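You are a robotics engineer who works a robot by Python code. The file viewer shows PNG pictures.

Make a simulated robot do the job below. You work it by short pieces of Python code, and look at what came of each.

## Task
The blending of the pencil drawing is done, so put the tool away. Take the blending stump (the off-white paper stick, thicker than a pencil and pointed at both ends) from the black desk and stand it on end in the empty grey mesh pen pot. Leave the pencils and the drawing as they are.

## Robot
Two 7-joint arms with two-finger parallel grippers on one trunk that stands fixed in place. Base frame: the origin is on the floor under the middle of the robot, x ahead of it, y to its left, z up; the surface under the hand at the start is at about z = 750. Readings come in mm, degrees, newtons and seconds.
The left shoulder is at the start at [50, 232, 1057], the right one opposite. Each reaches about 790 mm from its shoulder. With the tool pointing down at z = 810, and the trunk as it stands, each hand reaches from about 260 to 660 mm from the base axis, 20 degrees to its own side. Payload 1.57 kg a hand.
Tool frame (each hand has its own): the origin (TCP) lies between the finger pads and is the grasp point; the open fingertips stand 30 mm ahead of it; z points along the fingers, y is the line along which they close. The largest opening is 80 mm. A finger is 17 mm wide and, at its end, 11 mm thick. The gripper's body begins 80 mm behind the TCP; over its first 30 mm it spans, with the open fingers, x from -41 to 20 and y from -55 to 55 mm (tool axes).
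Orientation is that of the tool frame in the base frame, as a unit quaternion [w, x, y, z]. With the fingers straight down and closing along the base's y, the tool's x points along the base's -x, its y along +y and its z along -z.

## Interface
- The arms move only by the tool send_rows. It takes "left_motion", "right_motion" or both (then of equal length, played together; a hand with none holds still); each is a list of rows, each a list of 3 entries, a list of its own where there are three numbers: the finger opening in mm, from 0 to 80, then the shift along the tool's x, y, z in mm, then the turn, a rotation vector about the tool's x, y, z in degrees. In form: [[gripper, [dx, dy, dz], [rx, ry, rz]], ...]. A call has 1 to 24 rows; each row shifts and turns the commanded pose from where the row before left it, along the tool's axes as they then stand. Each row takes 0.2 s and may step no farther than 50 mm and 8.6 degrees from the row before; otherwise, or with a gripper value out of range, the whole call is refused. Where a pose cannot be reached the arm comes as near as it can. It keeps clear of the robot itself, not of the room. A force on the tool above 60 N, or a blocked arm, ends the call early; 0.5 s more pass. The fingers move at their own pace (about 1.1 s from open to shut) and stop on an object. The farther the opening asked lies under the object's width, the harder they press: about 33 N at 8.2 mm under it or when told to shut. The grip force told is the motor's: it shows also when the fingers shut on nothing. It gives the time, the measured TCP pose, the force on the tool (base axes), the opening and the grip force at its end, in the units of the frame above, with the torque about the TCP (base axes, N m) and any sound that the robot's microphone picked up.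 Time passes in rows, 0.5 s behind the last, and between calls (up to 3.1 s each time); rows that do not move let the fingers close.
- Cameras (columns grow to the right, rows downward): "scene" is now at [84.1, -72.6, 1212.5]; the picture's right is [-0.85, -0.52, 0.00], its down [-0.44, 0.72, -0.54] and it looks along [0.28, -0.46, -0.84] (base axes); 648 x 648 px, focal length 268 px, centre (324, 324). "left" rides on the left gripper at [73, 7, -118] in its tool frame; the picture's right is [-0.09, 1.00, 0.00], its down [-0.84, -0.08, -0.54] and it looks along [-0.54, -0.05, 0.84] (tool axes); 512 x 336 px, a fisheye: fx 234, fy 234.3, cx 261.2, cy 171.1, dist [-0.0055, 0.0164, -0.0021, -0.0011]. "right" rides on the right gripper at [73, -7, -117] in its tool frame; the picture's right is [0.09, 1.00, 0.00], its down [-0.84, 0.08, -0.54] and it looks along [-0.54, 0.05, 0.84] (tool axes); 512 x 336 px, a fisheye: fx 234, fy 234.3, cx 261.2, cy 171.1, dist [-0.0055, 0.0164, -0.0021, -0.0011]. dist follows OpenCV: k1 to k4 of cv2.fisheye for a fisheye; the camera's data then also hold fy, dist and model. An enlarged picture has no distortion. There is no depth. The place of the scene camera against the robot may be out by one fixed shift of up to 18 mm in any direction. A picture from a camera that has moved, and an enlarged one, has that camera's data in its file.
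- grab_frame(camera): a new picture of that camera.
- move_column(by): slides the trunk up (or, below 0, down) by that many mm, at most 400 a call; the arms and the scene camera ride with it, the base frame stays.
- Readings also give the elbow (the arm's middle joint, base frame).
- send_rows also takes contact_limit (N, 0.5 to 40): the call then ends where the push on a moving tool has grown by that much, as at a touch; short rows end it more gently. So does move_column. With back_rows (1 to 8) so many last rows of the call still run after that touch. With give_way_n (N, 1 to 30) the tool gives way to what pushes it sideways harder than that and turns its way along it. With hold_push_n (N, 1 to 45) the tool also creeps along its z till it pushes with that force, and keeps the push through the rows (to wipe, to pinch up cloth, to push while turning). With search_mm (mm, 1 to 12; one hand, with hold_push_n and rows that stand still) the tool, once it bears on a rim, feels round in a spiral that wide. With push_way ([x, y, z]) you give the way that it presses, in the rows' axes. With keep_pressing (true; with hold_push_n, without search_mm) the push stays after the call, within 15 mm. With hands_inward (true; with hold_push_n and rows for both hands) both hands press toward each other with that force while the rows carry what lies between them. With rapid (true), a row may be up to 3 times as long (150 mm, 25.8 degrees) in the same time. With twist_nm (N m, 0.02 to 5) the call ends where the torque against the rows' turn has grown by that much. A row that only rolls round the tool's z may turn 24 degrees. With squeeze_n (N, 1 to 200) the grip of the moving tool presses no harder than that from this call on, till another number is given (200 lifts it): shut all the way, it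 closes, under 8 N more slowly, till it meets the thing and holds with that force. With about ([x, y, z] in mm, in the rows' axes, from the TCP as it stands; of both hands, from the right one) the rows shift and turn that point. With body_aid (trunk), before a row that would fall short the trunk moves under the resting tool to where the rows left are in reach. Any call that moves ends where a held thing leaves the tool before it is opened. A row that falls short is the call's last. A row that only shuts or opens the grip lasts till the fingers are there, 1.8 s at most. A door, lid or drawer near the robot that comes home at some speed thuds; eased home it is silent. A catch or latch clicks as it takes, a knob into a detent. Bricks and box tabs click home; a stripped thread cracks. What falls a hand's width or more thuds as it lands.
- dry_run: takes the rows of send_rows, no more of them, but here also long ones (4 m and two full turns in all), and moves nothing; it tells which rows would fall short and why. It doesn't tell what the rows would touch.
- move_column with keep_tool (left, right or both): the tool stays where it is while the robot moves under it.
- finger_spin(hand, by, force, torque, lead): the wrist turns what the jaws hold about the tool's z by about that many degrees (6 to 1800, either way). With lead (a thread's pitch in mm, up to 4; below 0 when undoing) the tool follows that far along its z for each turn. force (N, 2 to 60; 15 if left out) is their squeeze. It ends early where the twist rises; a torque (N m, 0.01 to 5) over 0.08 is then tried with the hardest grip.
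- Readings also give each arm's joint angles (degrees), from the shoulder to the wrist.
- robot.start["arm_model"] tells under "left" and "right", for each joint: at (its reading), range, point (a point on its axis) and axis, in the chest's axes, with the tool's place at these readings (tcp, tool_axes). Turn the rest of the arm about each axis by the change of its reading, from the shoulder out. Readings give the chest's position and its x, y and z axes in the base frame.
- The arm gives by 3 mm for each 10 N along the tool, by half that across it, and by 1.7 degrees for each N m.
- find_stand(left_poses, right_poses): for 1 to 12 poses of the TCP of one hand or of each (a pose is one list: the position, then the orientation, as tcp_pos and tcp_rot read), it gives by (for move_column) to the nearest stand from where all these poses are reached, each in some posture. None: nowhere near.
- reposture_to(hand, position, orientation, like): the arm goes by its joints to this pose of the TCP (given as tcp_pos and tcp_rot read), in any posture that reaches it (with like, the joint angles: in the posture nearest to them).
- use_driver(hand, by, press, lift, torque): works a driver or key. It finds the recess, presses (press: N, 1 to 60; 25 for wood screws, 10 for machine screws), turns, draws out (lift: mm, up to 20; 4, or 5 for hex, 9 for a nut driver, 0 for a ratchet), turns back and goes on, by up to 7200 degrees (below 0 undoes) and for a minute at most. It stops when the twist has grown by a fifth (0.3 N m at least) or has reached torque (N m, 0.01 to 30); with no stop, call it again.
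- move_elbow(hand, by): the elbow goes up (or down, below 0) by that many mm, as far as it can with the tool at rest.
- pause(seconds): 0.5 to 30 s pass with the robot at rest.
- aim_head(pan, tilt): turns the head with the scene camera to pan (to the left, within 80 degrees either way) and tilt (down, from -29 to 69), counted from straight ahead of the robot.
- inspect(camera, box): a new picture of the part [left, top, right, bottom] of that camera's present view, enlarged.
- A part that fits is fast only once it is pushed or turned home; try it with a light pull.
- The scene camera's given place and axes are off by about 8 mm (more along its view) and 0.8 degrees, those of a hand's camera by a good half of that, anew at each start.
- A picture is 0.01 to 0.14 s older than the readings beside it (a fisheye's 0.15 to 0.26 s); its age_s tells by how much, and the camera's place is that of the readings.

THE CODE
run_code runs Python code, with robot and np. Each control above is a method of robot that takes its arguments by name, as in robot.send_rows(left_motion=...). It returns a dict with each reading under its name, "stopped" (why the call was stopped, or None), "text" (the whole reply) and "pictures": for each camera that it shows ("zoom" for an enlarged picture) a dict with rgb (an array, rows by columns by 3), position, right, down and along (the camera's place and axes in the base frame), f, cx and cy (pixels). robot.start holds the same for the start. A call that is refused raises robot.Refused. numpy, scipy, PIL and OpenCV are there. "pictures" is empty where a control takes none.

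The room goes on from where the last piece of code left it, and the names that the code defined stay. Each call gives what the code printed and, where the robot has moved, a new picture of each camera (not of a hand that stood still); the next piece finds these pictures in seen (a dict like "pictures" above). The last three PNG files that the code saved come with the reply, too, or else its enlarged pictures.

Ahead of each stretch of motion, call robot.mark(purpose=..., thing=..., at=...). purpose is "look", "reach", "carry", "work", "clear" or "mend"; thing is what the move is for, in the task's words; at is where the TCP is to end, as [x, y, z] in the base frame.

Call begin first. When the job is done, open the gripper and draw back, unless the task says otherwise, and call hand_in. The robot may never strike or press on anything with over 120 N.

Request:
begin()

```text
The code runs in /workdir/runs/start0.
t: 0.0
left_tcp_pos: [406.6, -54.6, 1038.9]
left_tcp_rot: [0.0, -0.001, 1.0, 0.0]
left_wrist_force: [-0.4, 0.4, -0.8]
left_wrist_torque: [0.02, -0.03, 0.01]
left_width: 80.0
left_grip_force: 0.0
left_joint angles: [112.7, -1.2, -81.9, 70.1, -70.6, 104.2, -104.4]
left_elbow: [319.1, 204.5, 1174.0]
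right_tcp_pos: [237.8, -335.3, 1059.3]
right_tcp_rot: [0.001, 0.0, 1.0, 0.0]
right_wrist_force: [0.1, -0.3, -0.4]
right_wrist_torque: [0.01, -0.01, 0.02]
right_width: 80.3
right_grip_force: 0.0
right_joint angles: [22.0, 114.2, 16.2, 125.3, -47.2, 105.4, -139.9]
right_elbow: [22.6, -495.7, 1180.4]
trunk travel left (down, up): [-225.0, 218.0]
chest position: [0.7, 0.3, 1056.7]
chest axes: [[1.0, 0.0002, 0.0], [-0.0002, 1.0, 0.0], [0.0, 0.0, 1.0]]
head pan, tilt: [-58.7, 57.4]
at 0 s; pictures: scene, right, left
```

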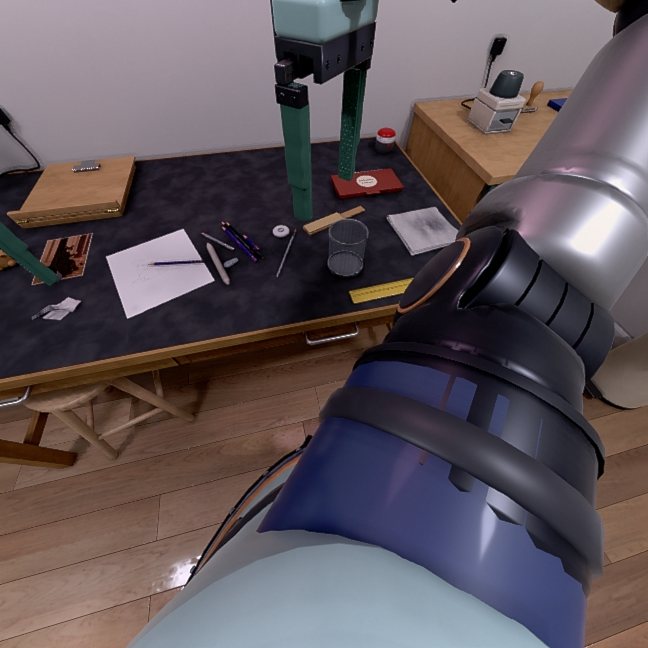

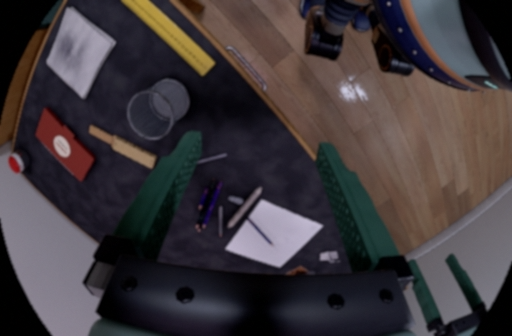

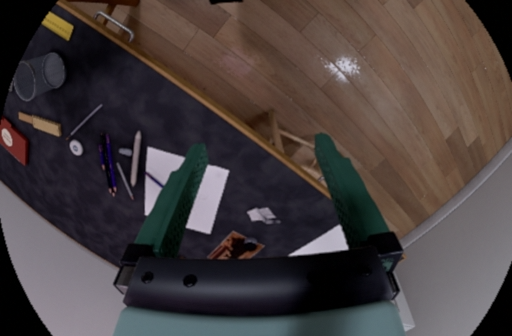

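```python
from PIL import Image
import cv2, json
print(robot.start.keys())
for k,v in robot.start['pictures'].items():
    print(k,{kk:(vv if kk!='rgb' else vv.shape) for kk,vv in v.items()})
print(robot.start['arm_model'])
z1=robot.inspect(camera='scene',box=[180,200,300,320])
print(z1['text'])
z2=robot.inspect(camera='scene',box=[290,190,400,300])
print({kk:(vv if kk!='rgb' else vv.shape) for kk,vv in z2['pictures']['zoom'].items()})
z3=robot.inspect(camera='right',box=[185,160,305,260])
```

```text
dict_keys(['stopped', 'text', 't', 'left_tcp_pos', 'left_tcp_rot', 'left_wrist_force', 'left_wrist_torque', 'left_width', 'left_grip_force', 'left_joint angles', 'left_elbow', 'right_tcp_pos', 'right_tcp_rot', 'right_wrist_force', 'right_wrist_torque', 'right_width', 'right_grip_force', 'right_joint angles', 'right_elbow', 'trunk travel left (down, up)', 'chest position', 'chest axes', 'head pan, tilt', 'pictures', 'arm_model'])
scene {'position': array([  84.1,  -72.6, 1212.5]), 'right': array([-0.8547, -0.5191,  0.    ]), 'down': array([-0.4371,  0.7198, -0.5392]), 'along': array([ 0.2799, -0.4609, -0.8422]), 'f': 267.7, 'cx': 324.0, 'cy': 324.0, 'age_s': 0.033, 'rgb': (648, 648, 3)}
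right {'position': array([ 164.3, -341.5, 1176.7]), 'right': array([-9.310e-02,  9.957e-01,  7.000e-04]), 'down': array([0.8365, 0.0778, 0.5424]), 'along': array([ 0.54  ,  0.051 , -0.8401]), 'f': 234.0, 'cx': 261.2, 'cy': 171.1, 'fy': 234.3, 'dist': array([-0.0055,  0.0164, -0.0021, -0.0011]), 'model': 'fisheye', 'age_s': 0.224, 'rgb': (336, 512, 3)}
left {'position': array([ 333.6,  -49.5, 1157.6]), 'right': array([ 0.0901,  0.9959, -0.001 ]), 'down': array([ 0.8372, -0.0752,  0.5417]), 'along': array([ 0.5395, -0.0496, -0.8406]), 'f': 234.0, 'cx': 261.2, 'cy': 171.1, 'fy': 234.3, 'dist': array([-0.0055,  0.0164, -0.0021, -0.0011]), 'model': 'fisheye', 'age_s': 0.215, 'rgb': (336, 512, 3)}
{'left': {'at': [112.75, -1.25, -81.91, 70.13, -70.59, 104.18, -104.44], 'range': [[-66.0, 170.0], [-23.0, 147.0], [-147.0, 147.0], [2.0, 144.0], [-164.0, 164.0], [-115.0, 115.0], [-172.0, 172.0]], 'point': [[50.0, 167.7, 0.0], [50.0, 232.1, 0.0], [131.5, 230.2, 34.2], [320.0, 205.9, 116.3], [360.1, 126.6, 145.1], [407.3, -55.2, 192.7], [407.3, -55.3, 137.7]], 'axis': [[0.0, -1.0, 0.0], [-0.3867, 0.0, 0.9222], [-0.922, 0.0218, -0.3866], [0.38, -0.1407, -0.9142], [-0.2435, 0.9383, -0.2456], [0.9679, 0.2512, 0.0001], [-0.0003, 0.0006, 1.0]], 'slides': [False, False, False, False, False, False, False], 'tcp': [407.3, -55.3, -17.3], 'tool_axes': [[-1.0, -0.0019, -0.0003], [-0.0019, 1.0, -0.0006], [0.0003, -0.0006, -1.0]]}, 'right': {'at': [22.03, 114.21, 16.17, 125.31, -47.24, 105.42, -139.93], 'range': [[-66.0, 170.0], [-23.0, 147.0], [-147.0, 147.0], [2.0, 144.0], [-164.0, 164.0], [-115.0, 115.0], [-172.0, 172.0]], 'point': [[50.0, -167.7, 0.0], [50.0, -232.1, 0.0], [36.4, -312.7, 33.6], [20.6, -498.4, 123.9], [94.5, -455.4, 161.3], [237.5, -335.1, 212.9], [237.5, -335.1, 157.9]], 'axis':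 [[0.0, -1.0, 0.0], [-0.927, 0.0, -0.3751], [-0.1538, -0.912, 0.3802], [-0.5867, 0.3939, 0.7075], [0.7377, 0.6204, 0.2663], [-0.6436, 0.7654, -0.0003], [0.0005, 0.0, -1.0]], 'slides': [False, False, False, False, False, False, False], 'tcp': [237.6, -335.1, 2.9], 'tool_axes': [[-1.0, 0.0002, -0.0005], [0.0002, 1.0, 0.0], [0.0005, 0.0, -1.0]]}}
5.40 times; it has an f, cx and cy of its own
{'position': array([  84.1,  -72.6, 1212.5]), 'right': array([-0.8547, -0.5191,  0.    ]), 'down': array([-0.4371,  0.7198, -0.5392]), 'along': array([ 0.2799, -0.4609, -0.8422]), 'f': 1577.1, 'cx': 200.3, 'cy': 789.4, 'age_s': 0.033, 'rgb': (648, 648, 3)}
at 0 s; pictures: 002_zoom.png, 003_zoom.png, 004_zoom.png
```

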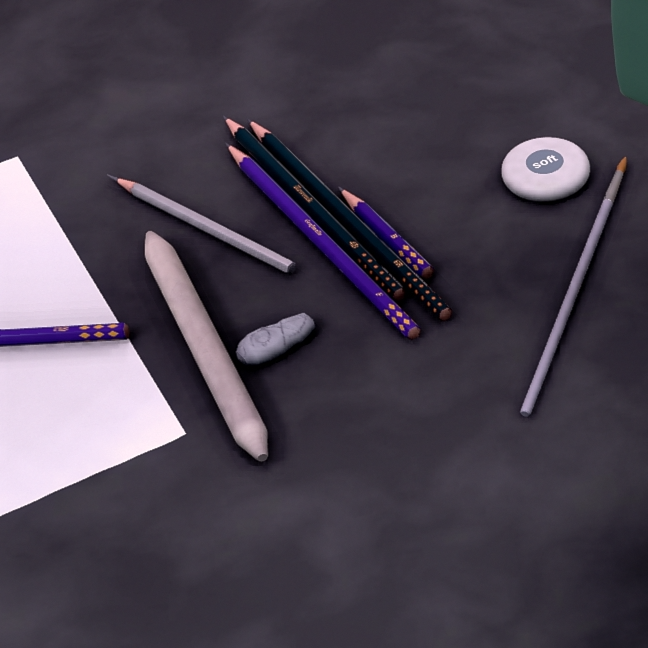

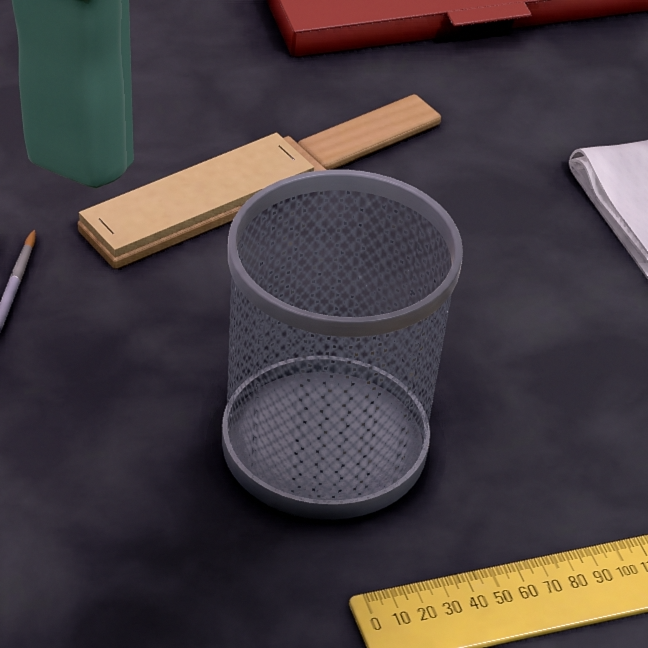

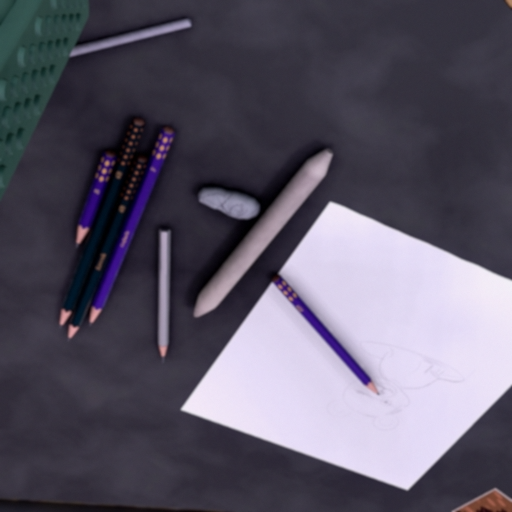

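```python
def P(r): return r['pictures']['zoom']
zs_st=P(z1); zs_pot=P(z2); zr_st=P(z3)
zl_st=P(robot.inspect(camera='left',box=[85,115,185,205]))
zr_pot=P(robot.inspect(camera='right',box=[110,60,210,160]))
zl_pot=P(robot.inspect(camera='left',box=[0,35,85,120]))
for z in (zs_st,zr_st,zl_st,zr_pot,zl_pot): print({kk:(vv if kk!='rgb' else vv.shape) for kk,vv in z.items()})
```

```text
{'position': array([  84.1,  -72.6, 1212.5]), 'right': array([-0.8547, -0.5191,  0.    ]), 'down': array([-0.4371,  0.7198, -0.5392]), 'along': array([ 0.2799, -0.4609, -0.8422]), 'f': 1445.7, 'cx': 777.6, 'cy': 669.6, 'age_s': 0.033, 'rgb': (648, 648, 3)}
{'position': array([ 164.3, -341.5, 1176.7]), 'right': array([-9.310e-02,  9.957e-01,  7.000e-04]), 'down': array([0.8365, 0.0778, 0.5424]), 'along': array([ 0.54  ,  0.051 , -0.8401]), 'f': 922.1, 'cx': 328.2, 'cy': 87.3, 'age_s': 0.224, 'rgb': (512, 512, 3)}
{'position': array([ 333.6,  -49.5, 1157.6]), 'right': array([ 0.0901,  0.9959, -0.001 ]), 'down': array([ 0.8372, -0.0752,  0.5417]), 'along': array([ 0.5395, -0.0496, -0.8406]), 'f': 825.3, 'cx': 790.9, 'cy': 306.8, 'age_s': 0.215, 'rgb': (512, 512, 3)}
{'position': array([ 164.3, -341.5, 1176.7]), 'right': array([-9.310e-02,  9.957e-01,  7.000e-04]), 'down': array([0.8365, 0.0778, 0.5424]), 'along': array([ 0.54  ,  0.051 , -0.8401]), 'f': 843.9, 'cx': 699.7, 'cy': 532.9, 'age_s': 0.224, 'rgb': (512, 512, 3)}
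{'position': array([ 333.6,  -49.5, 1157.6]), 'right': array([ 0.0901,  0.9959, -0.001 ]), 'down': array([ 0.8372, -0.0752,  0.5417]), 'along': array([ 0.5395, -0.0496, -0.8406]), 'f': 274.0, 'cx': 587.5, 'cy': 587.5, 'age_s': 0.215, 'rgb': (512, 512, 3)}
at 0 s; pictures: 005_zoom.png, 006_zoom.png, 007_zoom.png
```

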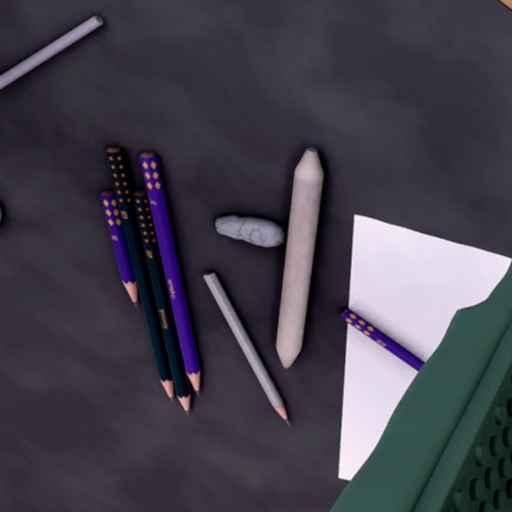

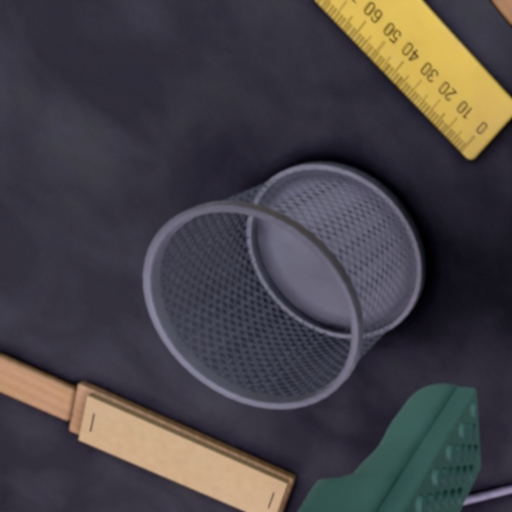

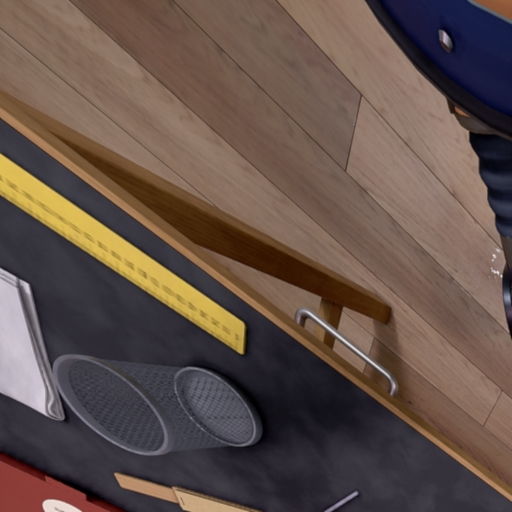

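```python
def ray(z,u,v):
    d=z['along']+z['right']*(u-z['cx'])/z['f']+z['down']*(v-z['cy'])/z['f']
    return np.array(z['position'],float),d/np.linalg.norm(d)
def tri(obs):
    A=np.zeros((3,3));b=np.zeros(3)
    for z,u,v in obs:
        o,d=ray(z,u,v);M=np.eye(3)-np.outer(d,d);A+=M;b+=M@o
    p=np.linalg.solve(A,b)
    return p,[round(float(np.linalg.norm(np.cross(p-ray(*o)[0],ray(*o)[1]))),1) for o in obs]
def onz(z,u,v,h):
    o,d=ray(z,u,v);return o+d*(h-o[2])/d[2]
def proj(z,p):
    q=np.array(p)-z['position'];w=q@z['along'];return np.array([z['cx']+z['f']*(q@z['right'])/w,z['cy']+z['f']*(q@z['down'])/w])
np.set_printoptions(precision=1,suppress=True)
pts={
'tip_near':[(zs_st,263,457),(zr_st,329,152),(zl_st,312,151)],
'tip_far':[(zs_st,150,233),(zr_st,197,314),(zl_st,286,366)],
'paper_c1':[(zs_st,186,434),(zr_st,331,201),(zl_st,355,215)],
'paper_c2':[(zs_st,18,157),(zr_st,181,409),(zl_st,339,478)],
'greypen_tip':[(zs_st,108,176),(zr_st,163,361),(zl_st,290,427)],
'greypen_end':[(zs_st,292,268),(zr_st,165,230),(zl_st,209,274)],
'purple_end':[(zs_st,129,331),(zr_st,277,279),(zl_st,345,314)],
'brush_end':[(zs_st,526,413),(zr_st,190,23),(zl_st,101,19)],
'eraser_a':[(zs_st,238,355),(zr_st,259,210),(zl_st,284,238)],
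'eraser_b':[(zs_st,314,322),(zr_st,198,195),(zl_st,216,224)],
}
for k,o in pts.items():
    print(k,*tri(o),'hands only',tri(o[1:])[0],[onz(*x,755)[:2] for x in o])
```

```text
tip_near [ 476.7 -309.   753.3] [5.9, 3.7, 3.8] hands only [ 474.8 -310.9  758. ] [array([ 472.9, -301.7]), array([ 479. , -311.4]), array([ 474.2, -311.5])]
tip_far [ 609.5 -381.   757.4] [4.3, 4.4, 3.6] hands only [ 607.6 -382.4  759.7] [array([ 611.4, -377.6]), array([ 617.1, -384.2]), array([ 607.2, -383.3])]
paper_c1 [ 516.9 -303.9  748.5] [5.8, 3.6, 3.8] hands only [ 514.7 -306.   752.6] [array([ 509.2, -294.4]), array([ 514.9, -306.8]), array([ 511.9, -303.2])]
paper_c2 [ 709.4 -390.8  752.1] [4.3, 5.2, 4.5] hands only [ 707.3 -392.2  754. ] [array([ 705.3, -384.2]), array([ 712.8, -393.8]), array([ 700.9, -387.3])]
greypen_tip [ 660.8 -403.3  752.9] [4.5, 4.7, 3.9] hands only [ 658.8 -404.7  755. ] [array([ 657.6, -396.7]), array([ 664.1, -406.3]), array([ 654.6, -401.3])]
greypen_end [ 545.8 -402.5  750.4] [4.3, 4.5, 3.0] hands only [ 544.2 -403.4  753.7] [array([ 539., -394.]), array([ 546.8, -404.6]), array([ 540.5, -399.5])]
purple_end [ 577.3 -332.3  753.7] [4.8, 4.4, 3.3] hands only [ 575.2 -333.7  757.4] [array([ 573.4, -326. ]), array([ 581.2, -334.6]), array([ 573.7, -333.1])]
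brush_end [ 404.5 -390.6  744.3] [4.7, 3.8, 2.9] hands only [ 403.7 -391.   749.1] [array([ 394.3, -378. ]), array([ 402.3, -391.3]), array([ 401. , -384.5])]
eraser_a [ 525.1 -346.6  752.8] [4.7, 2.9, 3.1] hands only [ 523.3 -348.2  755.7] [array([ 522.1, -340.1]), array([ 525.8, -348.8]), array([ 522.1, -347.4])]
eraser_b [ 515.5 -382.7  750.1] [5.7, 5.5, 3.5] hands only [ 513.6 -383.7  755. ] [array([ 507.3, -372.8]), array([ 517.6, -385.2]), array([ 510.4, -380.8])]
at 0 s; pictures: none, as the robot has not moved
```

```python
from scipy.optimize import least_squares
from scipy.spatial.transform import Rotation as Rot
def circ_fit(obs,x0):
    def res(x):
        r=[]
        for z,uv in obs:
            for u,v in uv:
                p=onz(z,u,v,x[2]); r.append(np.hypot(p[0]-x[0],p[1]-x[1])-x[3])
        return r
    s=least_squares(res,x0);return s.x,np.array(s.fun)
rim_s=[(228,250),(345,170),(463,255),(270,187),(420,191),(345,321),(270,302),(425,303)]
rim_r=[(143,280),(225,201),(362,325),(275,409),(170,222),(300,226),(345,270),(340,383),(200,383),(160,337)]
rim_l=[(53,368),(75,354),(120,369),(158,405),(171,440),(148,455),(100,440),(65,405)]
print(circ_fit([(zs_pot,rim_s),(zr_pot,rim_r),(zl_pot,rim_l)],[220,-480,850,40]))
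print(circ_fit([(zr_pot,rim_r),(zl_pot,rim_l)],[220,-480,850,40]))
base_s=[(223,432),(325,355),(430,435),(325,504),(255,482),(400,483),(260,375),(392,377)]
base_r=[(320,163),(424,268),(350,337),(247,235),(390,193),(400,318),(275,175),(280,308)]
base_l=[(174,380),(192,366),(235,385),(260,425),(240,447),(195,425)]
print(circ_fit([(zs_pot,base_s),(zr_pot,base_r),(zl_pot,base_l)],[220,-480,760,40]))
print(circ_fit([(zr_pot,base_r),(zl_pot,base_l)],[220,-480,760,40]))
for z,uv in [(zs_pot,base_s),(zr_pot,base_r),(zl_pot,base_l)]:
    p=np.array([onz(z,u,v,757)[:2] for u,v in uv]);s=least_squares(lambda x:np.hypot(*(p-x[:2]).T)-x[2],[220,-480,40]);print('base',s.x)
for z,uv in [(zs_pot,rim_s),(zr_pot,rim_r),(zl_pot,rim_l)]:
  for h in (840,850,860):
    p=np.array([onz(z,u,v,h)[:2] for u,v in uv]);s=least_squares(lambda x:np.hypot(*(p-x[:2]).T)-x[2],[220,-480,40]);print('rim',h,s.x)
a=robot.inspect(camera='scene',box=[270,150,370,250])
a=robot.inspect(camera='right',box=[140,110,230,200])
```

```text
(array([ 290.5, -513.2,  834.6,   43.5]), array([-0.5, -5.7,  1.1, -5.6, -4.1,  2.9,  2.2,  2.6, -0.2, -2.6, -0.4,
        2.8, -2.9, -2.1, -0.5, -0. ,  4. ,  1.9,  0.4, -1.3,  1.3,  0.1,
       -2.5, -2.4,  7. ,  4.7]))
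(array([ 291.5, -511.9,  837.8,   43.6]), array([-0.5, -1. , -0.7,  0.2, -1.9, -0.6,  0.2, -1.8,  1.7,  0.5, -1.6,
       -0.7,  3.6,  2.8, -1. , -3.9,  3.4,  1.1]))
(array([ 290.5, -512.2,  743.2,   43.4]), array([-0.4, -4.5,  0.5,  3.6,  2.5,  2.4, -5.9, -4.4, -3.7, -0.4,  2.9,
        0.5, -2.3,  0.1, -2.7,  4.5,  3.8,  0.2, -0.8, -2.3, -0.6,  6.7]))
(array([ 291.3, -510.8,  748.5,   43.3]), array([-1.7, -0.4,  0. , -0.4, -0.4, -1.7, -1.5,  1.8,  0.5,  0.3,  2.8,
        1.2, -2.2,  1.7]))
base [ 281.7 -495.6   41.2]
base [ 289.6 -508.    41.9]
base [ 291.3 -500.6   43. ]
rim 840 [ 284.7 -503.3   41.7]
rim 850 [ 279.3 -491.7   40.6]
rim 860 [ 273.9 -480.2   39.5]
rim 840 [ 291.3 -511.1   42.9]
rim 850 [ 287.5 -506.1   41.6]
rim 860 [ 283.7 -501.    40.4]
rim 840 [ 290.9 -508.2   43.7]
rim 850 [ 292.3 -493.7   42.3]
rim 860 [ 293.6 -479.3   40.9]
at 0 s; pictures: 008_zoom.png, 009_zoom.png
```

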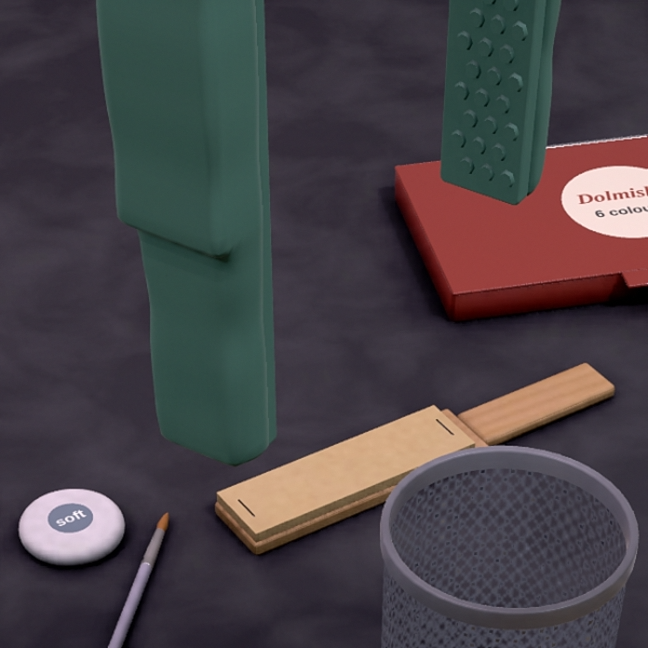

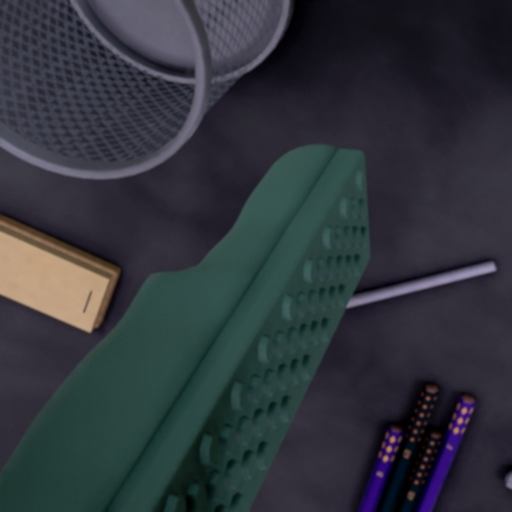

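```python
AM=robot.start['arm_model']['right']
chest=np.array(robot.start['chest position'])
def fk(q,ch=chest):
    R=np.eye(3);t=np.zeros(3);pts=[]
    for i in range(7):
        a=np.array(AM['axis'][i]);a=a/np.linalg.norm(a);p=np.array(AM['point'][i])
        pts.append(R@p+t+ch)
        Ri=Rot.from_rotvec(a*np.radians(q[i]-AM['at'][i])).as_matrix()
        t=R@(p-Ri@p)+t;R=R@Ri
    return R@np.array(AM['tcp'])+t+ch,R@np.array(AM['tool_axes']).T,pts
rng=np.array(AM['range'])
def ik(p,R,q0,ch=chest,w=0.02):
    def res(q):
        pp,RR,_=fk(q,ch)
        m=np.maximum(0,15-np.minimum(q-rng[:,0],rng[:,1]-q))
        return np.r_[pp-p,np.degrees(Rot.from_matrix(R.T@RR).as_rotvec())*3,w*(q-q0),0.05*m]
    s=least_squares(res,np.clip(q0,rng[:,0]+.1,rng[:,1]-.1),bounds=(rng[:,0],rng[:,1]))
    return s.x,np.linalg.norm(s.fun[:6])
def Rtool(yaw,pitch):
    # pitch>0: fingers lean along heading yaw
    R0=np.diag([-1.,1,-1])
    return Rot.from_euler('z',yaw,degrees=True).as_matrix()@Rot.from_euler('y',-pitch,degrees=True).as_matrix()@R0
def q2R(q): return Rot.from_quat([q[1],q[2],q[3],q[0]]).as_matrix()
def R2q(R):
    x,y,z,w=Rot.from_matrix(R).as_quat();return [float(w),float(x),float(y),float(z)]
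q0=np.array(robot.start['right_joint angles'])
A=np.array([475,-311,758.]);B=np.array([607.5,-382.3,758.])
d=(B-A)/np.linalg.norm(B-A);yaw0=np.degrees(np.arctan2(d[1],d[0]));print(yaw0,Rtool(yaw0,25)[:,2].round(2))
for a in (20,25,30):
    Rg=Rtool(yaw0,a);G=A+32*d;pg=G-Rg[:,2]*26
    qg,e=ik(pg,Rg,q0);print('grasp',a,qg,round(e,1),fk(qg)[2][3])
    for yw in (-60,-28,0,20,40,60):
        Rr=Rtool(yw,a-78);pr=np.array([290,-510,871.])-Rr[:,2]*26
        q=qg
        sl=Rot.from_matrix([Rg,Rr])
        mx=0
        for s in np.linspace(0,1,8)[1:]:
            q,e=ik(pg+(pr+[0,0,110]-pg)*s,Rtool(yaw0+(yw-yaw0)*s,a-78*s),q);mx=max(mx,e)
        q2,e2=ik(pr,Rr,q)
        print('  ',yw,q,round(mx,1),'|',q2,round(e2,1),fk(q2)[2][3])
```

```text
-28.285281573139976 [ 0.4 -0.2 -0.9]
grasp 20 [-58.4 138.8  28.6 102.7 -97.   45.1 -92.1] 0.0 [ 254.1 -418.4 1161.3]
   -60 [ -35.   134.1  -30.3   57.3   -0.   115.  -165. ] 38.0 | [ -61.1  126.6  -14.    45.3   -0.1  115.  -168.9] 15.1 [ 210.3 -471.1 1122.7]
   -28 [ -36.1  134.9   -8.2   64.2  -29.9  115.  -172. ] 49.5 | [ -60.5  125.3   14.5   55.   -39.   115.  -172. ] 26.3 [ 211.9 -469.3 1125.6]
   0 [ -34.7  133.3    7.6   79.9  -52.9  115.  -172. ] 61.5 | [ -59.2  123.9   28.1   73.5  -63.   115.  -172. ] 37.9 [ 207.7 -470.9 1129.6]
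   20 [ -34.1  133.2   13.9   93.7  -65.5  115.  -172. ] 70.7 | [ -58.4  124.1   31.5   88.4  -75.6  115.  -172. ] 46.5 [ 207.6 -469.8 1133.3]
   40 [ -33.9  134.    17.1  108.5  -76.8  115.  -172. ] 79.5 | [ -57.6  125.2   31.3  103.6  -87.   115.  -172. ] 54.5 [ 210.3 -466.5 1137.8]
   60 [ -34.1  135.7   17.4  123.9  -88.2  115.  -172. ] 87.1 | [ -45.4  147.     4.6  121.8  -91.8   88.6 -172. ] 55.8 [ 241.2 -390.8 1216.5]
grasp 25 [ -59.3  137.4   29.8  106.9 -109.    47.1  -82.1] 0.0 [ 251.7 -423.8 1155.9]
   -60 [ -35.2  135.4  -31.1   56.4   -0.1  115.  -166.1] 25.8 | [ -60.9  127.2  -14.4   44.2   -0.5  115.  -169.2] 2.4 [ 212.2 -469.4 1124.2]
   -28 [ -34.4  133.8   -6.8   63.9  -31.7  115.  -172. ] 38.2 | [ -59.3  123.4   17.4   55.3  -41.9  115.  -172. ] 14.9 [ 204.3 -474.3 1125.6]
   0 [ -32.1  130.9    9.1   80.4  -54.5  115.  -172. ] 53.9 | [ -57.6  120.7   31.1   75.1  -65.6  115.  -172. ] 30.7 [ 194.5 -479.7 1127.6]
   20 [ -31.2  130.2   15.3   94.5  -66.6  115.  -172. ] 66.8 | [ -56.6  120.4   34.1   90.3  -77.6  115.  -172. ] 43.3 [ 192.5 -480.  1130.4]
   40 [ -31.1  130.8   18.5  109.3  -77.4  115.  -172. ] 79.9 | [ -55.7  121.5   33.4  105.5  -88.4  115.  -172. ] 55.6 [ 194.9 -477.2 1134.9]
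   60 [ -31.5  132.6   18.9  124.6  -88.3  115.  -172. ] 91.8 | [ -41.1  147.     1.7  124.2  -92.8   83.5 -172. ] 59.2 [ 228.4 -391.7 1229.9]
grasp 30 [ -60.7  136.4   30.6  110.5 -119.9   50.2  -73.1] 0.0 [ 251.3 -427.4 1149.6]
   -60 [ -35.4  136.5  -31.8   55.4   -0.2  115.  -166.9] 13.5 | [ -52.4  125.5  -13.4   50.6   -7.5  109.1 -165.3] 0.0 [ 195.  -474.3 1143.3]
   -28 [ -32.5  132.5   -5.2   63.8  -33.7  115.  -172. ] 26.9 | [ -58.1  121.3   20.7   55.9  -45.2  115.  -172. ] 3.7 [ 195.6 -479.8 1124.9]
   0 [ -29.3  128.4   10.6   81.2  -56.2  115.  -172. ] 46.6 | [ -56.   117.3   34.2   77.   -68.3  115.  -172. ] 24.0 [ 180.1 -488.4 1124.1]
   20 [ -28.2  127.2   16.6   95.4  -67.8  115.  -172. ] 63.3 | [ -54.8  116.7   36.7   92.4  -79.6  115.  -172. ] 40.7 [ 176.8 -489.6 1125.8]
   40 [ -28.2  127.5   19.7  110.1  -77.9  115.  -172. ] 80.5 | [ -53.9  117.7   35.5  107.4  -89.8  115.  -172. ] 57.2 [ 179.4 -487.  1130.4]
   60 [ -29.   129.4   20.2  125.2  -88.2  115.  -172. ] 96.6 | [ -36.8  147.    -1.5  126.5  -94.    78.3 -172. ] 62.7 [ 214.6 -392.6 1242.2]
at 0 s; pictures: none, as the robot has not moved
```

```python
def margin(q): return np.minimum(q-rng[:,0],rng[:,1]-q).min()
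def path_ik(poses,q,ch=chest):
    qs=[q];mx=0
    for p,R in poses:
        q,e=ik(p,R,q,ch,w=0.03);qs.append(q);mx=max(mx,e)
    return np.array(qs),mx
p0=np.array(robot.start['right_tcp_pos'])
for name,al,a,turn in [('near',32,25,-78),('near',32,30,-78),('far',120,0,78),('far',120,-15,78),('far',120,-25,78)]:
    Rg=Rtool(yaw0,a);G=A+al*d;pg=G-Rg[:,2]*26
    qs,e=path_ik([(p0+(pg-p0)*s,Rtool(yaw0*s,a*s)) for s in np.linspace(0,1,6)[1:]],q0)
    qg=qs[-1];print(name,a,qg,round(e,1))
    for yw in (-150,-120,-100,-80,-60,-28,0,30):
        Rr=Rtool(yw,a+turn);pr=np.array([290,-510,871.])-Rr[:,2]*26
        ps=[(pg+(pr+[0,0,110]-pg)*s,Rtool(yaw0+(yw-yaw0)*s,a+turn*s)) for s in np.linspace(0,1,7)[1:]]+[(pr,Rr)]
        qs,e=path_ik(ps,qg)
        print('  ',yw,qs[-2],qs[-1],'err',round(e,1),'marg',round(min(margin(q) for q in qs)),'trav',round(np.abs(np.diff(qs,axis=0)).sum()),fk(qs[-1])[2][3])
```

```text
near 25 [ -58.2  138.9   27.7  106.9 -108.2   45.4  -81.3] 0.0
   -150 [-30.6  53.4  83.9 104.6 -73.1 102.1 -37.9] [-30.8  39.8  73.  105.5 -80.7  95.2 -52.4] err 0.0 marg 8 trav 412 [ -53.7 -435.2  870. ]
   -120 [-34.   69.   73.8  80.1 -58.1 112.8 -66.6] [-37.1  60.6  61.6  81.  -62.1 103.4 -81.1] err 0.0 marg 2 trav 397 [ -19.5 -497.1  947.9]
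   -100 [  20.6  108.6  -36.1   64.2  -19.2  107.1 -110. ] [  17.7  102.   -47.3   65.3  -19.7   96.6 -122. ] err 0.1 marg 8 trav 475 [  49.4 -522.9 1105.6]
   -80 [ -23.7  123.7  -27.5   55.    -0.5  115.  -142.8] [ -45.8  117.2  -16.6   51.5   -0.1  108.  -150.9] err 8.3 marg 0 trav 505 [ 156.9 -496.3 1133.3]
   -60 [ -35.2  135.3  -31.    56.4   -0.2  115.  -166. ] [ -61.   127.3  -14.6   44.2   -0.3  115.  -169.3] err 25.8 marg 0 trav 522 [ 212.5 -469.2 1124.3]
   -28 [ -34.4  133.8   -6.8   63.9  -31.7  115.  -172. ] [ -59.3  123.4   17.4   55.3  -41.9  115.  -172. ] err 38.2 marg 0 trav 475 [ 204.3 -474.2 1125.6]
   0 [ -32.1  130.9    9.1   80.4  -54.5  115.  -172. ] [ -57.6  120.7   31.1   75.1  -65.6  115.  -172. ] err 53.9 marg 0 trav 419 [ 194.5 -479.7 1127.6]
   30 [ -31.1  130.4   17.3  101.8  -72.1  115.  -172. ] [ -56.1  120.8   34.2   97.9  -83.   115.  -172. ] err 73.4 marg 0 trav 498 [ 193.1 -479.  1132.4]
near 30 [ -59.5  138.    28.5  110.5 -119.4   48.6  -71.9] 0.0
   -150 [-31.7  56.4  84.  104.9 -74.8 104.2 -35.7] [-32.3  42.6  72.7 106.9 -82.8  96.  -49.3] err 0.0 marg 7 trav 411 [ -53.3 -445.3  881.4]
   -120 [-33.3  70.3  74.2  82.1 -61.6 114.2 -64.8] [-37.4  61.2  62.9  84.2 -66.  103.6 -78.5] err 0.0 marg 1 trav 404 [ -18.7 -498.5  951. ]
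   -100 [-66.   81.3  88.   70.6 -49.3 115.  -88.2] [ -59.2   78.9   62.2   70.   -49.8  104.8 -103.1] err 8.4 marg 0 trav 472 [  21.8 -524.2 1028.6]
   -80 [ -17.5  118.3  -17.5   55.5  -13.6  115.  -134.5] [ -31.3  111.3  -12.9   58.   -15.9  103.  -141.4] err 0.3 marg 0 trav 494 [ 120.9 -507.7 1134.7]
   -60 [ -35.3  136.4  -31.5   55.4   -0.5  115.  -166.7] [ -53.2  127.3  -16.7   50.6   -4.2  108.9 -167.3] err 13.5 marg 0 trav 544 [ 201.3 -469.6 1145.5]
   -28 [ -32.5  132.5   -5.2   63.8  -33.7  115.  -172. ] [ -58.1  121.3   20.7   55.9  -45.2  115.  -172. ] err 26.9 marg 0 trav 496 [ 195.6 -479.8 1124.9]
   0 [ -29.3  128.4   10.6   81.2  -56.2  115.  -172. ] [ -56.   117.3   34.2   77.   -68.3  115.  -172. ] err 46.6 marg 0 trav 444 [ 180.1 -488.4 1124.1]
   30 [ -28.1  127.1   18.5  102.7  -72.9  115.  -172. ] [ -54.3  117.    36.5   99.9  -84.7  115.  -172. ] err 71.9 marg 0 trav 499 [ 177.4 -488.8 1127.8]
far 0 [ -66.   147.    24.7   65.8  -44.    50.8 -144.9] 29.8
   -150 [-46.1 147.    4.1  85.9 -67.5 115.  -25.2] [-66.  147.   10.3  77.5 -66.  111.2 -19. ] err 23.7 marg 0 trav 425 [ 286.1 -389.2 1140. ]
   -120 [-39.8 145.4  10.4 110.2 -86.4 114.7 -22.1] [-60.9 145.2  14.3 104.1 -88.5 107.7 -10.9] err 0.0 marg 0 trav 430 [ 273.9 -395.8 1158.8]
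   -100 [ -31.9  142.5    8.1  129.1 -101.6  111.4  -21. ] [ -57.4  142.7   12.2  122.2 -105.9  107.4   -5.8] err 0.0 marg 0 trav 457 [ 260.7 -406.9 1167.8]
   -80 [ -22.9  139.    -0.5  144.  -120.9  107.6  -23.6] [ -55.   139.1    4.3  137.6 -128.9  109.5   -2.8] err 6.6 marg 0 trav 512 [ 245.2 -423.5 1168.6]
   -60 [ -19.1  136.3   -8.1  144.  -135.2  101.8  -31.5] [ -57.3  136.4  -10.   144.  -158.1  113.    -1.6] err 54.1 marg 0 trav 583 [ 238.8 -437.3 1154.2]
   -28 [  85.4  147.   -95.3  144.  -164.    19.9 -105.1] [ 103.3  147.  -119.5  143.1 -164.    29.8 -123.6] err 37.9 marg 0 trav 741 [-178.2 -406.8  992.7]
   0 [  25.2  147.   -91.1  130.  -103.2  -56.  -159.1] [  56.6  131.4 -114.   123.4 -111.7  -41.6 -172. ] err 2.2 marg 0 trav 890 [-105.  -464.8 1149.5]
   30 [  21.9  134.   -85.   101.8 -133.7  -76.6 -137.6] [  22.9  117.1  -93.1   95.7 -132.4  -74.5 -150.8] err 0.0 marg 0 trav 587 [   4.5 -503.  1163.6]
far -15 [ -66.   147.    22.5   61.5  -32.9   57.8 -153.1] 62.3
   -150 [-40.5 144.4   6.2  84.3 -64.6 115.  -26. ] [-57.2 141.7  11.   82.4 -65.8 105.2 -18. ] err 0.0 marg 0 trav 420 [ 257.6 -411.3 1166.7]
   -120 [-27.9 142.1   7.9 111.6 -82.6 106.8 -28.4] [-48.4 137.9  13.  109.8 -89.  100.8 -15.6] err 0.0 marg 0 trav 435 [ 229.3 -426.  1189.1]
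   -100 [-17.4 139.    4.5 128.8 -96.5 101.7 -32.3] [ -42.1  135.1    8.6  126.8 -106.1   98.3  -15.6] err 0.0 marg 0 trav 464 [ 206.7 -437.4 1199.9]
   -80 [  -1.6  136.8   -7.5  144.  -113.2   92.9  -40.1] [ -33.3  130.6   -3.1  141.5 -129.    96.3  -18.9] err 0.1 marg 0 trav 530 [ 172.1 -456.2 1205.1]
   -60 [  18.9  137.   -23.7  144.  -118.2   74.5  -63.9] [ -18.9  115.6  -19.6  144.  -154.3   95.4  -38.6] err 35.6 marg 0 trav 616 [ 107.8 -500.4 1165.1]
   -28 [  76.8  147.   -74.9  144.  -113.8   32.4 -134.7] [ 100.2  147.  -116.2  144.  -156.7   32.6 -126.7] err 18.7 marg 0 trav 719 [-181.2 -407.2 1006. ]
   0 [  81.5  147.   -80.2  139.5  -90.8   25.8 -172. ] [  50.6  137.4  -99.5  127.9 -120.3  -21.8 -155.2] err 36.1 marg 0 trav 706 [-108.5 -445.7 1183.3]
   30 [  25.3  140.8  -77.5  103.9 -149.   -64.7 -122. ] [  28.6  125.9  -87.6  102.1 -148.   -57.2 -135.9] err 16.7 marg 0 trav 898 [ -23.3 -482.2 1194.4]
far -25 [ -66.   147.    20.9   59.6  -27.4   61.8 -156.2] 85.4
   -150 [-32.6 143.3   2.9  87.1 -61.5 108.9 -27. ] [-48.3 137.7   8.8  88.  -65.9  99.5 -17.7] err 16.5 marg 0 trav 422 [ 227.9 -427.9 1188.2]
   -120 [-19.7 140.6   4.3 111.6 -79.  101.  -33.5] [-38.5 135.5   7.8 112.4 -86.9  93.3 -20.1] err 17.0 marg 0 trav 435 [ 198.  -436.3 1210.3]
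   -100 [ -8.1 139.3  -0.5 126.9 -90.6  93.6 -40.5] [ -30.2  133.7    1.7  127.9 -102.8   88.7  -23. ] err 17.2 marg 0 trav 474 [ 170.4 -444.4 1222.8]
   -80 [   8.1  138.3  -11.8  140.  -103.8   83.3  -51.4] [ -16.9  127.   -11.   141.2 -124.2   86.6  -30.9] err 17.2 marg 0 trav 528 [ 120.3 -469.3 1217.7]
   -60 [  28.3  139.5  -28.9  144.  -110.6   67.1  -73.8] [  12.9  118.   -38.1  144.  -139.9   78.3  -55.7] err 22.3 marg 0 trav 568 [  37.5 -497.5 1184.6]
   -28 [  63.2  147.   -62.5  144.  -106.    36.2 -129.1] [  81.7  137.9  -99.   144.  -142.6   37.8 -119.7] err 17.6 marg 0 trav 628 [-152.7 -444.  1083.1]
   0 [ 116.   133.8  -80.3  133.6  -89.9   72.9 -172. ] [  38.5  139.4  -87.2  128.9 -127.5  -16.  -139.2] err 29.9 marg 0 trav 824 [ -79.7 -438.6 1222. ]
   30 [ 170.   124.3 -102.9  120.3  -83.6  115.  -172. ] [  32.2  129.6  -82.1  105.6 -163.9  -47.9 -119.8] err 101.2 marg 0 trav 1153 [ -38.8 -471.3 1204.3]
at 0 s; pictures: none, as the robot has not moved
```

```python
def ik2(p,R,q0,ch=chest,w=0.02,wm=0.15,M=30):
    def res(q):
        pp,RR,_=fk(q,ch)
        m=np.maximum(0,M-np.minimum(q-rng[:,0],rng[:,1]-q))
        return np.r_[(pp-p)*2,np.degrees(Rot.from_matrix(R.T@RR).as_rotvec())*6,w*(q-q0),wm*m*0.3]
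    s=least_squares(res,np.clip(q0,rng[:,0]+.1,rng[:,1]-.1),bounds=(rng[:,0],rng[:,1]),max_nfev=60)
    return s.x,np.linalg.norm(s.fun[:6])/2
def path_ik(poses,q,ch=chest):
    qs=[q];mx=0
    for p,R in poses:
        q,e=ik2(p,R,q,ch,w=0.03);qs.append(q);mx=max(mx,e)
    return np.array(qs),mx
seed=np.array([60,45,-40,90,-40,70,-100.])
for name,al,a,turn,yws in [('near',32,20,-78,(-150,-120,-100,-80,-60,-28)),('near',32,30,-78,(-150,-120,-100,-80,-60,-28)),('far',120,0,78,(-120,-90,-60,-28,0,30)),('far',120,-15,78,(-120,-90,-60,-28,0,30))]:
    Rg=Rtool(yaw0,a);G=A+al*d;pg=G-Rg[:,2]*26
    qg,e=ik2(pg,Rg,seed);print(name,a,qg,round(e,1),fk(qg)[2][3])
    for yw in yws:
        Rr=Rtool(yw,a+turn);pr=np.array([290,-510,871.])-Rr[:,2]*26
        ps=[(pg+(pr+[0,0,110]-pg)*s,Rtool(yaw0+(yw-yaw0)*s,a+turn*s)) for s in np.linspace(0,1,7)[1:]]+[(pr,Rr)]
        qs,e=path_ik(ps,qg)
        print('  ',yw,qs[-2],qs[-1],'err',round(e,1),'marg',round(min(margin(q) for q in qs)),'trav',round(np.abs(np.diff(qs,axis=0)).sum()),fk(qs[-1])[2][3])
```

```text
near 20 [  64.5   57.3  -71.7  102.7 -123.    83.3 -107.2] 0.0 [ 211.5 -469.3  987. ]
   -150 [ 91.1 130.7 -80.8 104.3 -38.7  68.1 -62. ] [  95.8  131.2 -102.9  103.9  -39.2   57.9  -77.5] err 0.0 marg 16 trav 357 [-127.2 -466.2 1034.1]
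   -120 [ 79.3 111.7 -75.4  78.2 -28.8  95.2 -87. ] [  78.4  109.8  -96.1   77.7  -24.    84.5 -105.2] err 0.0 marg 15 trav 298 [ -29.  -515.7 1070.9]
   -100 [ 65.6  97.3 -60.1  60.9 -32.5 115.  -98.4] [  55.1   95.7  -74.9   60.4  -26.   103.1 -117.7] err 0.0 marg 0 trav 335 [  45.3 -526.8 1066.9]
   -80 [ 150.3   86.1 -147.    58.3  -36.6  115.  -109.9] [ 119.3   79.6 -147.    47.9  -27.2  115.  -134.1] err 51.1 marg 0 trav 464 [ 114.4 -519.5 1073.2]
   -60 [ 143.4   78.8 -147.    60.7  -39.7  115.  -126.5] [ 117.5   73.1 -147.    50.8  -35.2  115.  -146.7] err 75.2 marg 0 trav 444 [ 143.5 -510.5 1086.1]
   -28 [ 135.9   66.3 -147.    66.4  -53.8  115.  -156.8] [ 115.1   62.5 -147.    57.2  -51.2  115.  -168.5] err 96.8 marg 0 trav 414 [ 189.7 -488.  1103.4]
near 30 [  61.8   59.2  -73.9  110.5 -135.8   81.5  -99. ] 0.0 [ 200.9 -474.8  982.4]
   -150 [ 92.1 126.4 -74.8 104.9 -50.   75.3 -50.6] [ 95.2 129.1 -96.9 106.9 -52.2  61.4 -63.6] err 0.0 marg 18 trav 357 [-118.7 -472.9 1038.9]
   -120 [ 78.9 111.1 -68.5  82.1 -39.2  96.2 -80. ] [ 78.  111.6 -89.2  84.2 -35.9  81.8 -95.9] err 0.0 marg 14 trav 306 [ -37.  -513.  1075.6]
   -100 [ 79.8  97.7 -64.7  67.7 -44.5 114.7 -92.4] [  70.1   99.5  -80.8   70.   -38.3   98.5 -109.8] err 0.0 marg 0 trav 316 [  24.5 -525.5 1069.6]
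   -80 [ 154.4   84.4 -147.    61.1  -45.   115.  -109.7] [ 124.9   86.6 -134.8   58.   -44.8  112.7 -124.3] err 44.4 marg 0 trav 456 [  84.7 -524.9 1063.3]
   -60 [ 147.2   77.7 -147.    62.7  -46.7  115.  -127.4] [ 122.9   73.9 -147.    53.3  -41.6  115.  -145. ] err 60.9 marg 0 trav 468 [ 137.1 -511.7 1092.7]
   -28 [ 140.3   67.4 -147.    68.1  -57.   115.  -156.4] [ 120.1   64.7 -147.    59.7  -53.8  115.  -166.8] err 77.0 marg 0 trav 451 [ 176.5 -493.4 1110.3]
far 0 [  80.6   36.3  -83.1   45.   -96.3   85.6 -143.2] 0.0 [ 296.8 -390.1 1018.3]
   -120 [ 133.6   51.6 -147.   105.9  -96.8  115.   -27.8] [ 112.7   49.8 -147.   102.5  -99.9  115.   -14.9] err 93.4 marg 0 trav 486 [ 240.2 -449.7 1117.9]
   -90 [ 142.6   61.8 -147.   126.3 -116.   115.   -43.9] [ 116.5   63.9 -147.   125.6 -130.3  115.   -27.8] err 89.2 marg 0 trav 526 [ 182.9 -491.5 1103.9]
   -60 [ -17.3  126.7   -5.8  144.  -140.   108.5  -39.1] [ -56.7  134.1   -9.5  144.  -159.7  113.9   -4. ] err 54.1 marg 0 trav 679 [ 230.9 -445.5 1151.4]
   -28 [  85.5  147.   -95.3  144.  -164.    19.9 -105.1] [ 103.3  147.  -119.5  143.1 -164.    29.8 -123.6] err 37.9 marg 0 trav 542 [-178.2 -406.8  992.6]
   0 [  18.7  147.   -90.3  130.  -100.   -61.5 -160.5] [  56.8  131.4 -114.1  123.4 -111.7  -41.5 -172. ] err 2.0 marg 0 trav 664 [-105.3 -464.7 1149.3]
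   30 [  26.9  133.7  -85.6  101.8 -137.1  -74.2 -135. ] [  30.1  117.4  -96.5   95.7 -136.1  -72.  -148.3] err 17.1 marg 0 trav 686 [ -10.3 -502.4 1157.6]
far -15 [  83.    19.6  -86.8    7.9  -87.8   93.1 -163.4] 19.0 [ 332.9 -311.8 1023.4]
   -120 [  91.8   24.7 -147.     2.   -95.6  115.   -86.8] [  74.2   21.5 -147.     2.   -88.2  115.   -71.2] err 173.3 marg 0 trav 295 [ 313.7 -329.4  964.8]
   -90 [  94.8   23.  -147.     2.   -94.   115.  -102.8] [  71.8   17.3 -147.     2.   -94.8  115.   -79.6] err 220.9 marg 0 trav 268 [ 315.7 -308.9  952.1]
   -60 [ 110.2   31.2 -147.     2.   -75.3  115.  -143.8] [  69.2   14.9 -141.2    2.  -105.5  109.9  -87.5] err 272.4 marg 0 trav 352 [ 314.1 -295.6  939.8]
   -28 [ 111.5  141.8  -84.6  144.  -111.1   59.6 -150.2] [ 100.2  147.  -116.2  144.  -156.7   32.6 -126.7] err 152.3 marg 0 trav 661 [-181.2 -407.2 1006. ]
   0 [  81.5  147.   -80.2  139.5  -90.8   25.9 -172. ] [  53.2  137.7 -100.2  127.9 -124.   -20.1 -152.1] err 36.1 marg 0 trav 631 [-115.2 -444.5 1176.5]
   30 [  19.5  141.8  -77.7  103.9 -143.7  -67.3 -126.3] [  17.6  126.3  -84.2  102.1 -139.6  -61.1 -142.1] err 16.6 marg 0 trav 775 [   4.7 -480.9 1208.3]
at 0 s; pictures: none, as the robot has not moved
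```

```python
def rows_from(p,R,poses,g):
    rows=[]
    for i,(pn,Rn) in enumerate(poses):
        gi=g[i] if hasattr(g,'__len__') else g
        rows.append([float(gi),(R.T@(pn-p)).tolist(),np.degrees(Rot.from_matrix(R.T@Rn).as_rotvec()).tolist()])
        p,R=pn,Rn
    return rows
a=20
Rg=Rtool(yaw0,a);G=A+32*d;pg=G-Rg[:,2]*26
R0=q2R(robot.start['right_tcp_rot'])
pre=pg-Rg[:,2]*70
for yw in (-115,-125,-135):
    Rr=Rtool(yw,a-78);pr=np.array([290,-510,871.])-Rr[:,2]*26
    ps=[(p0+(pre-p0)*s,Rtool(yaw0*s,a*s)) for s in np.linspace(0,1,7)[1:]]+[(pg,Rg),(pg+[0,0,60],Rg)]
    ps+=[(pg+[0,0,60]+(pr+[0,0,110]-pg-[0,0,60])*s,Rtool(yaw0+(yw-yaw0)*s,a-78*s)) for s in np.linspace(0,1,12)[1:]]+[(pr,Rr),(pr-Rr[:,2]*80,Rr)]
    r=robot.dry_run(right_motion=rows_from(p0,R0,ps,40))
    print(yw,r['text'],r.keys())
sc=robot.start['pictures']['scene']
for uv in [(412,103),(490,180),(420,215),(386,145),(510,125),(310,322),(200,343)]:
    print(uv,onz(sc,*uv,750),onz(sc,*uv,850))
```

```text
-115 every row is in reach dict_keys(['stopped', 'text', 'every row is in reach', 'pictures'])
-125 every row is in reach dict_keys(['stopped', 'text', 'every row is in reach', 'pictures'])
-135 every row is in reach dict_keys(['stopped', 'text', 'every row is in reach', 'pictures'])
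(412, 103) [  503.2 -1500.4   750. ] [  412.6 -1191.7   850. ]
(490, 180) [   71.6 -1052.6   750. ] [  74.3 -840.7  850. ]
(420, 215) [ 196.5 -770.9  750. ] [ 172.2 -619.9  850. ]
(386, 145) [  443.4 -1092.8   750. ] [ 365.7 -872.2  850. ]
(510, 125) [   95.6 -1494.2   750. ] [   93.1 -1186.8   850. ]
(310, 322) [ 265.  -314.9  750. ] [ 225.9 -262.5  850. ]
(200, 343) [ 422.8 -161.6  750. ] [ 349.6 -142.3  850. ]
at 0 s; pictures: scene
```

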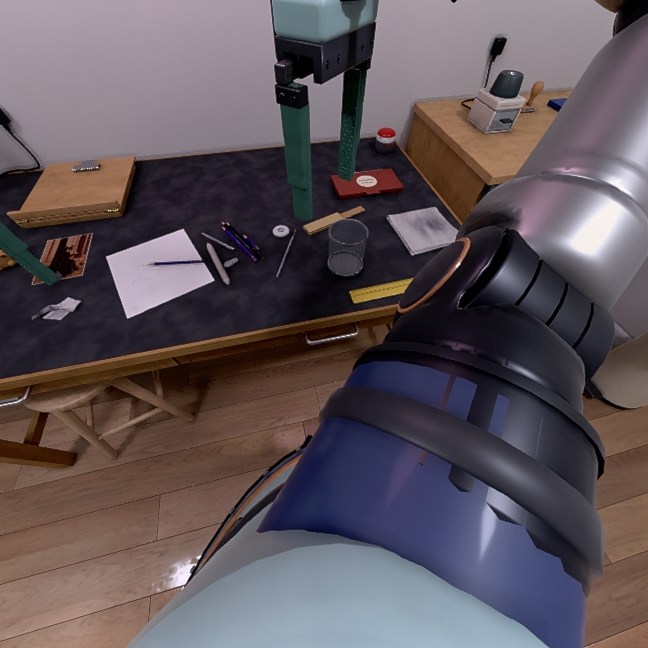

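```python
def ease(n):
    t=np.linspace(0,1,n+1)[1:];return 0.5*t+0.5*(3*t**2-2*t**3)
ss=ease(10)
ps=[(p0+(pre-p0)*s+np.array([0,0,25*np.sin(np.pi*s)]),Rtool(yaw0*s,a*s)) for s in ss]
rows=rows_from(p0,R0,ps,[80-(80-36)*s for s in ss])
print([round(np.linalg.norm(r[1])) for r in rows])
robot.mark(purpose='reach',thing='blending stump',at=pre.tolist())
r=robot.send_rows(right_motion=rows);print(r['text'],pre)
cmd=(pre.copy(),Rg.copy())
zr2=P(robot.inspect(camera='right',box=[170,90,370,290]))
print({kk:(vv if kk!='rgb' else vv.shape) for kk,vv in zr2.items()})
```

```text
[17, 24, 30, 34, 38, 41, 41, 38, 33, 24]
t: 2.9
left_tcp_pos: [406.5, -54.5, 1038.9]
left_tcp_rot: [0.0, -0.001, 1.0, 0.0]
left_wrist_force: [0.1, -0.8, 0.6]
left_wrist_torque: [0.02, 0.01, 0.0]
left_width: 80.0
left_grip_force: 0.0
left_joint angles: [112.7, -1.2, -81.9, 70.2, -70.6, 104.1, -104.4]
left_elbow: [319.1, 204.5, 1174.0]
right_tcp_pos: [473.4, -310.1, 848.3]
right_tcp_rot: [0.169, 0.239, 0.955, -0.04]
right_wrist_force: [-0.8, -0.2, 0.7]
right_wrist_torque: [0.0, -0.02, 0.0]
right_width: 35.8
right_grip_force: 0.1
right_joint angles: [-45.5, 136.8, 27.7, 110.8, -90.7, 51.3, -94.5]
right_elbow: [222.4, -427.3, 1198.3]
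right joints allow a turn about the tool's z of: [260.0, -70.0]
trunk travel left (down, up): [-225.0, 218.0]
chest position: [0.7, 0.3, 1057.1]
chest axes: [[1.0, 0.0, 0.0], [0.0, 1.0, 0.0], [0.0, 0.0, 1.0]]
head pan, tilt: [-58.7, 57.4] [ 474.3 -310.6  848.2]
{'position': array([ 374.2, -265.4,  932.1]), 'right': array([ 0.4,  0.9, -0. ]), 'down': array([ 0.6, -0.2,  0.8]), 'along': array([ 0.7, -0.3, -0.6]), 'f': 508.1, 'cx': 230.0, 'cy': 201.4, 'age_s': 0.23, 'rgb': (512, 512, 3)}
at 3 s; pictures: scene, right, 015_zoom.png
```

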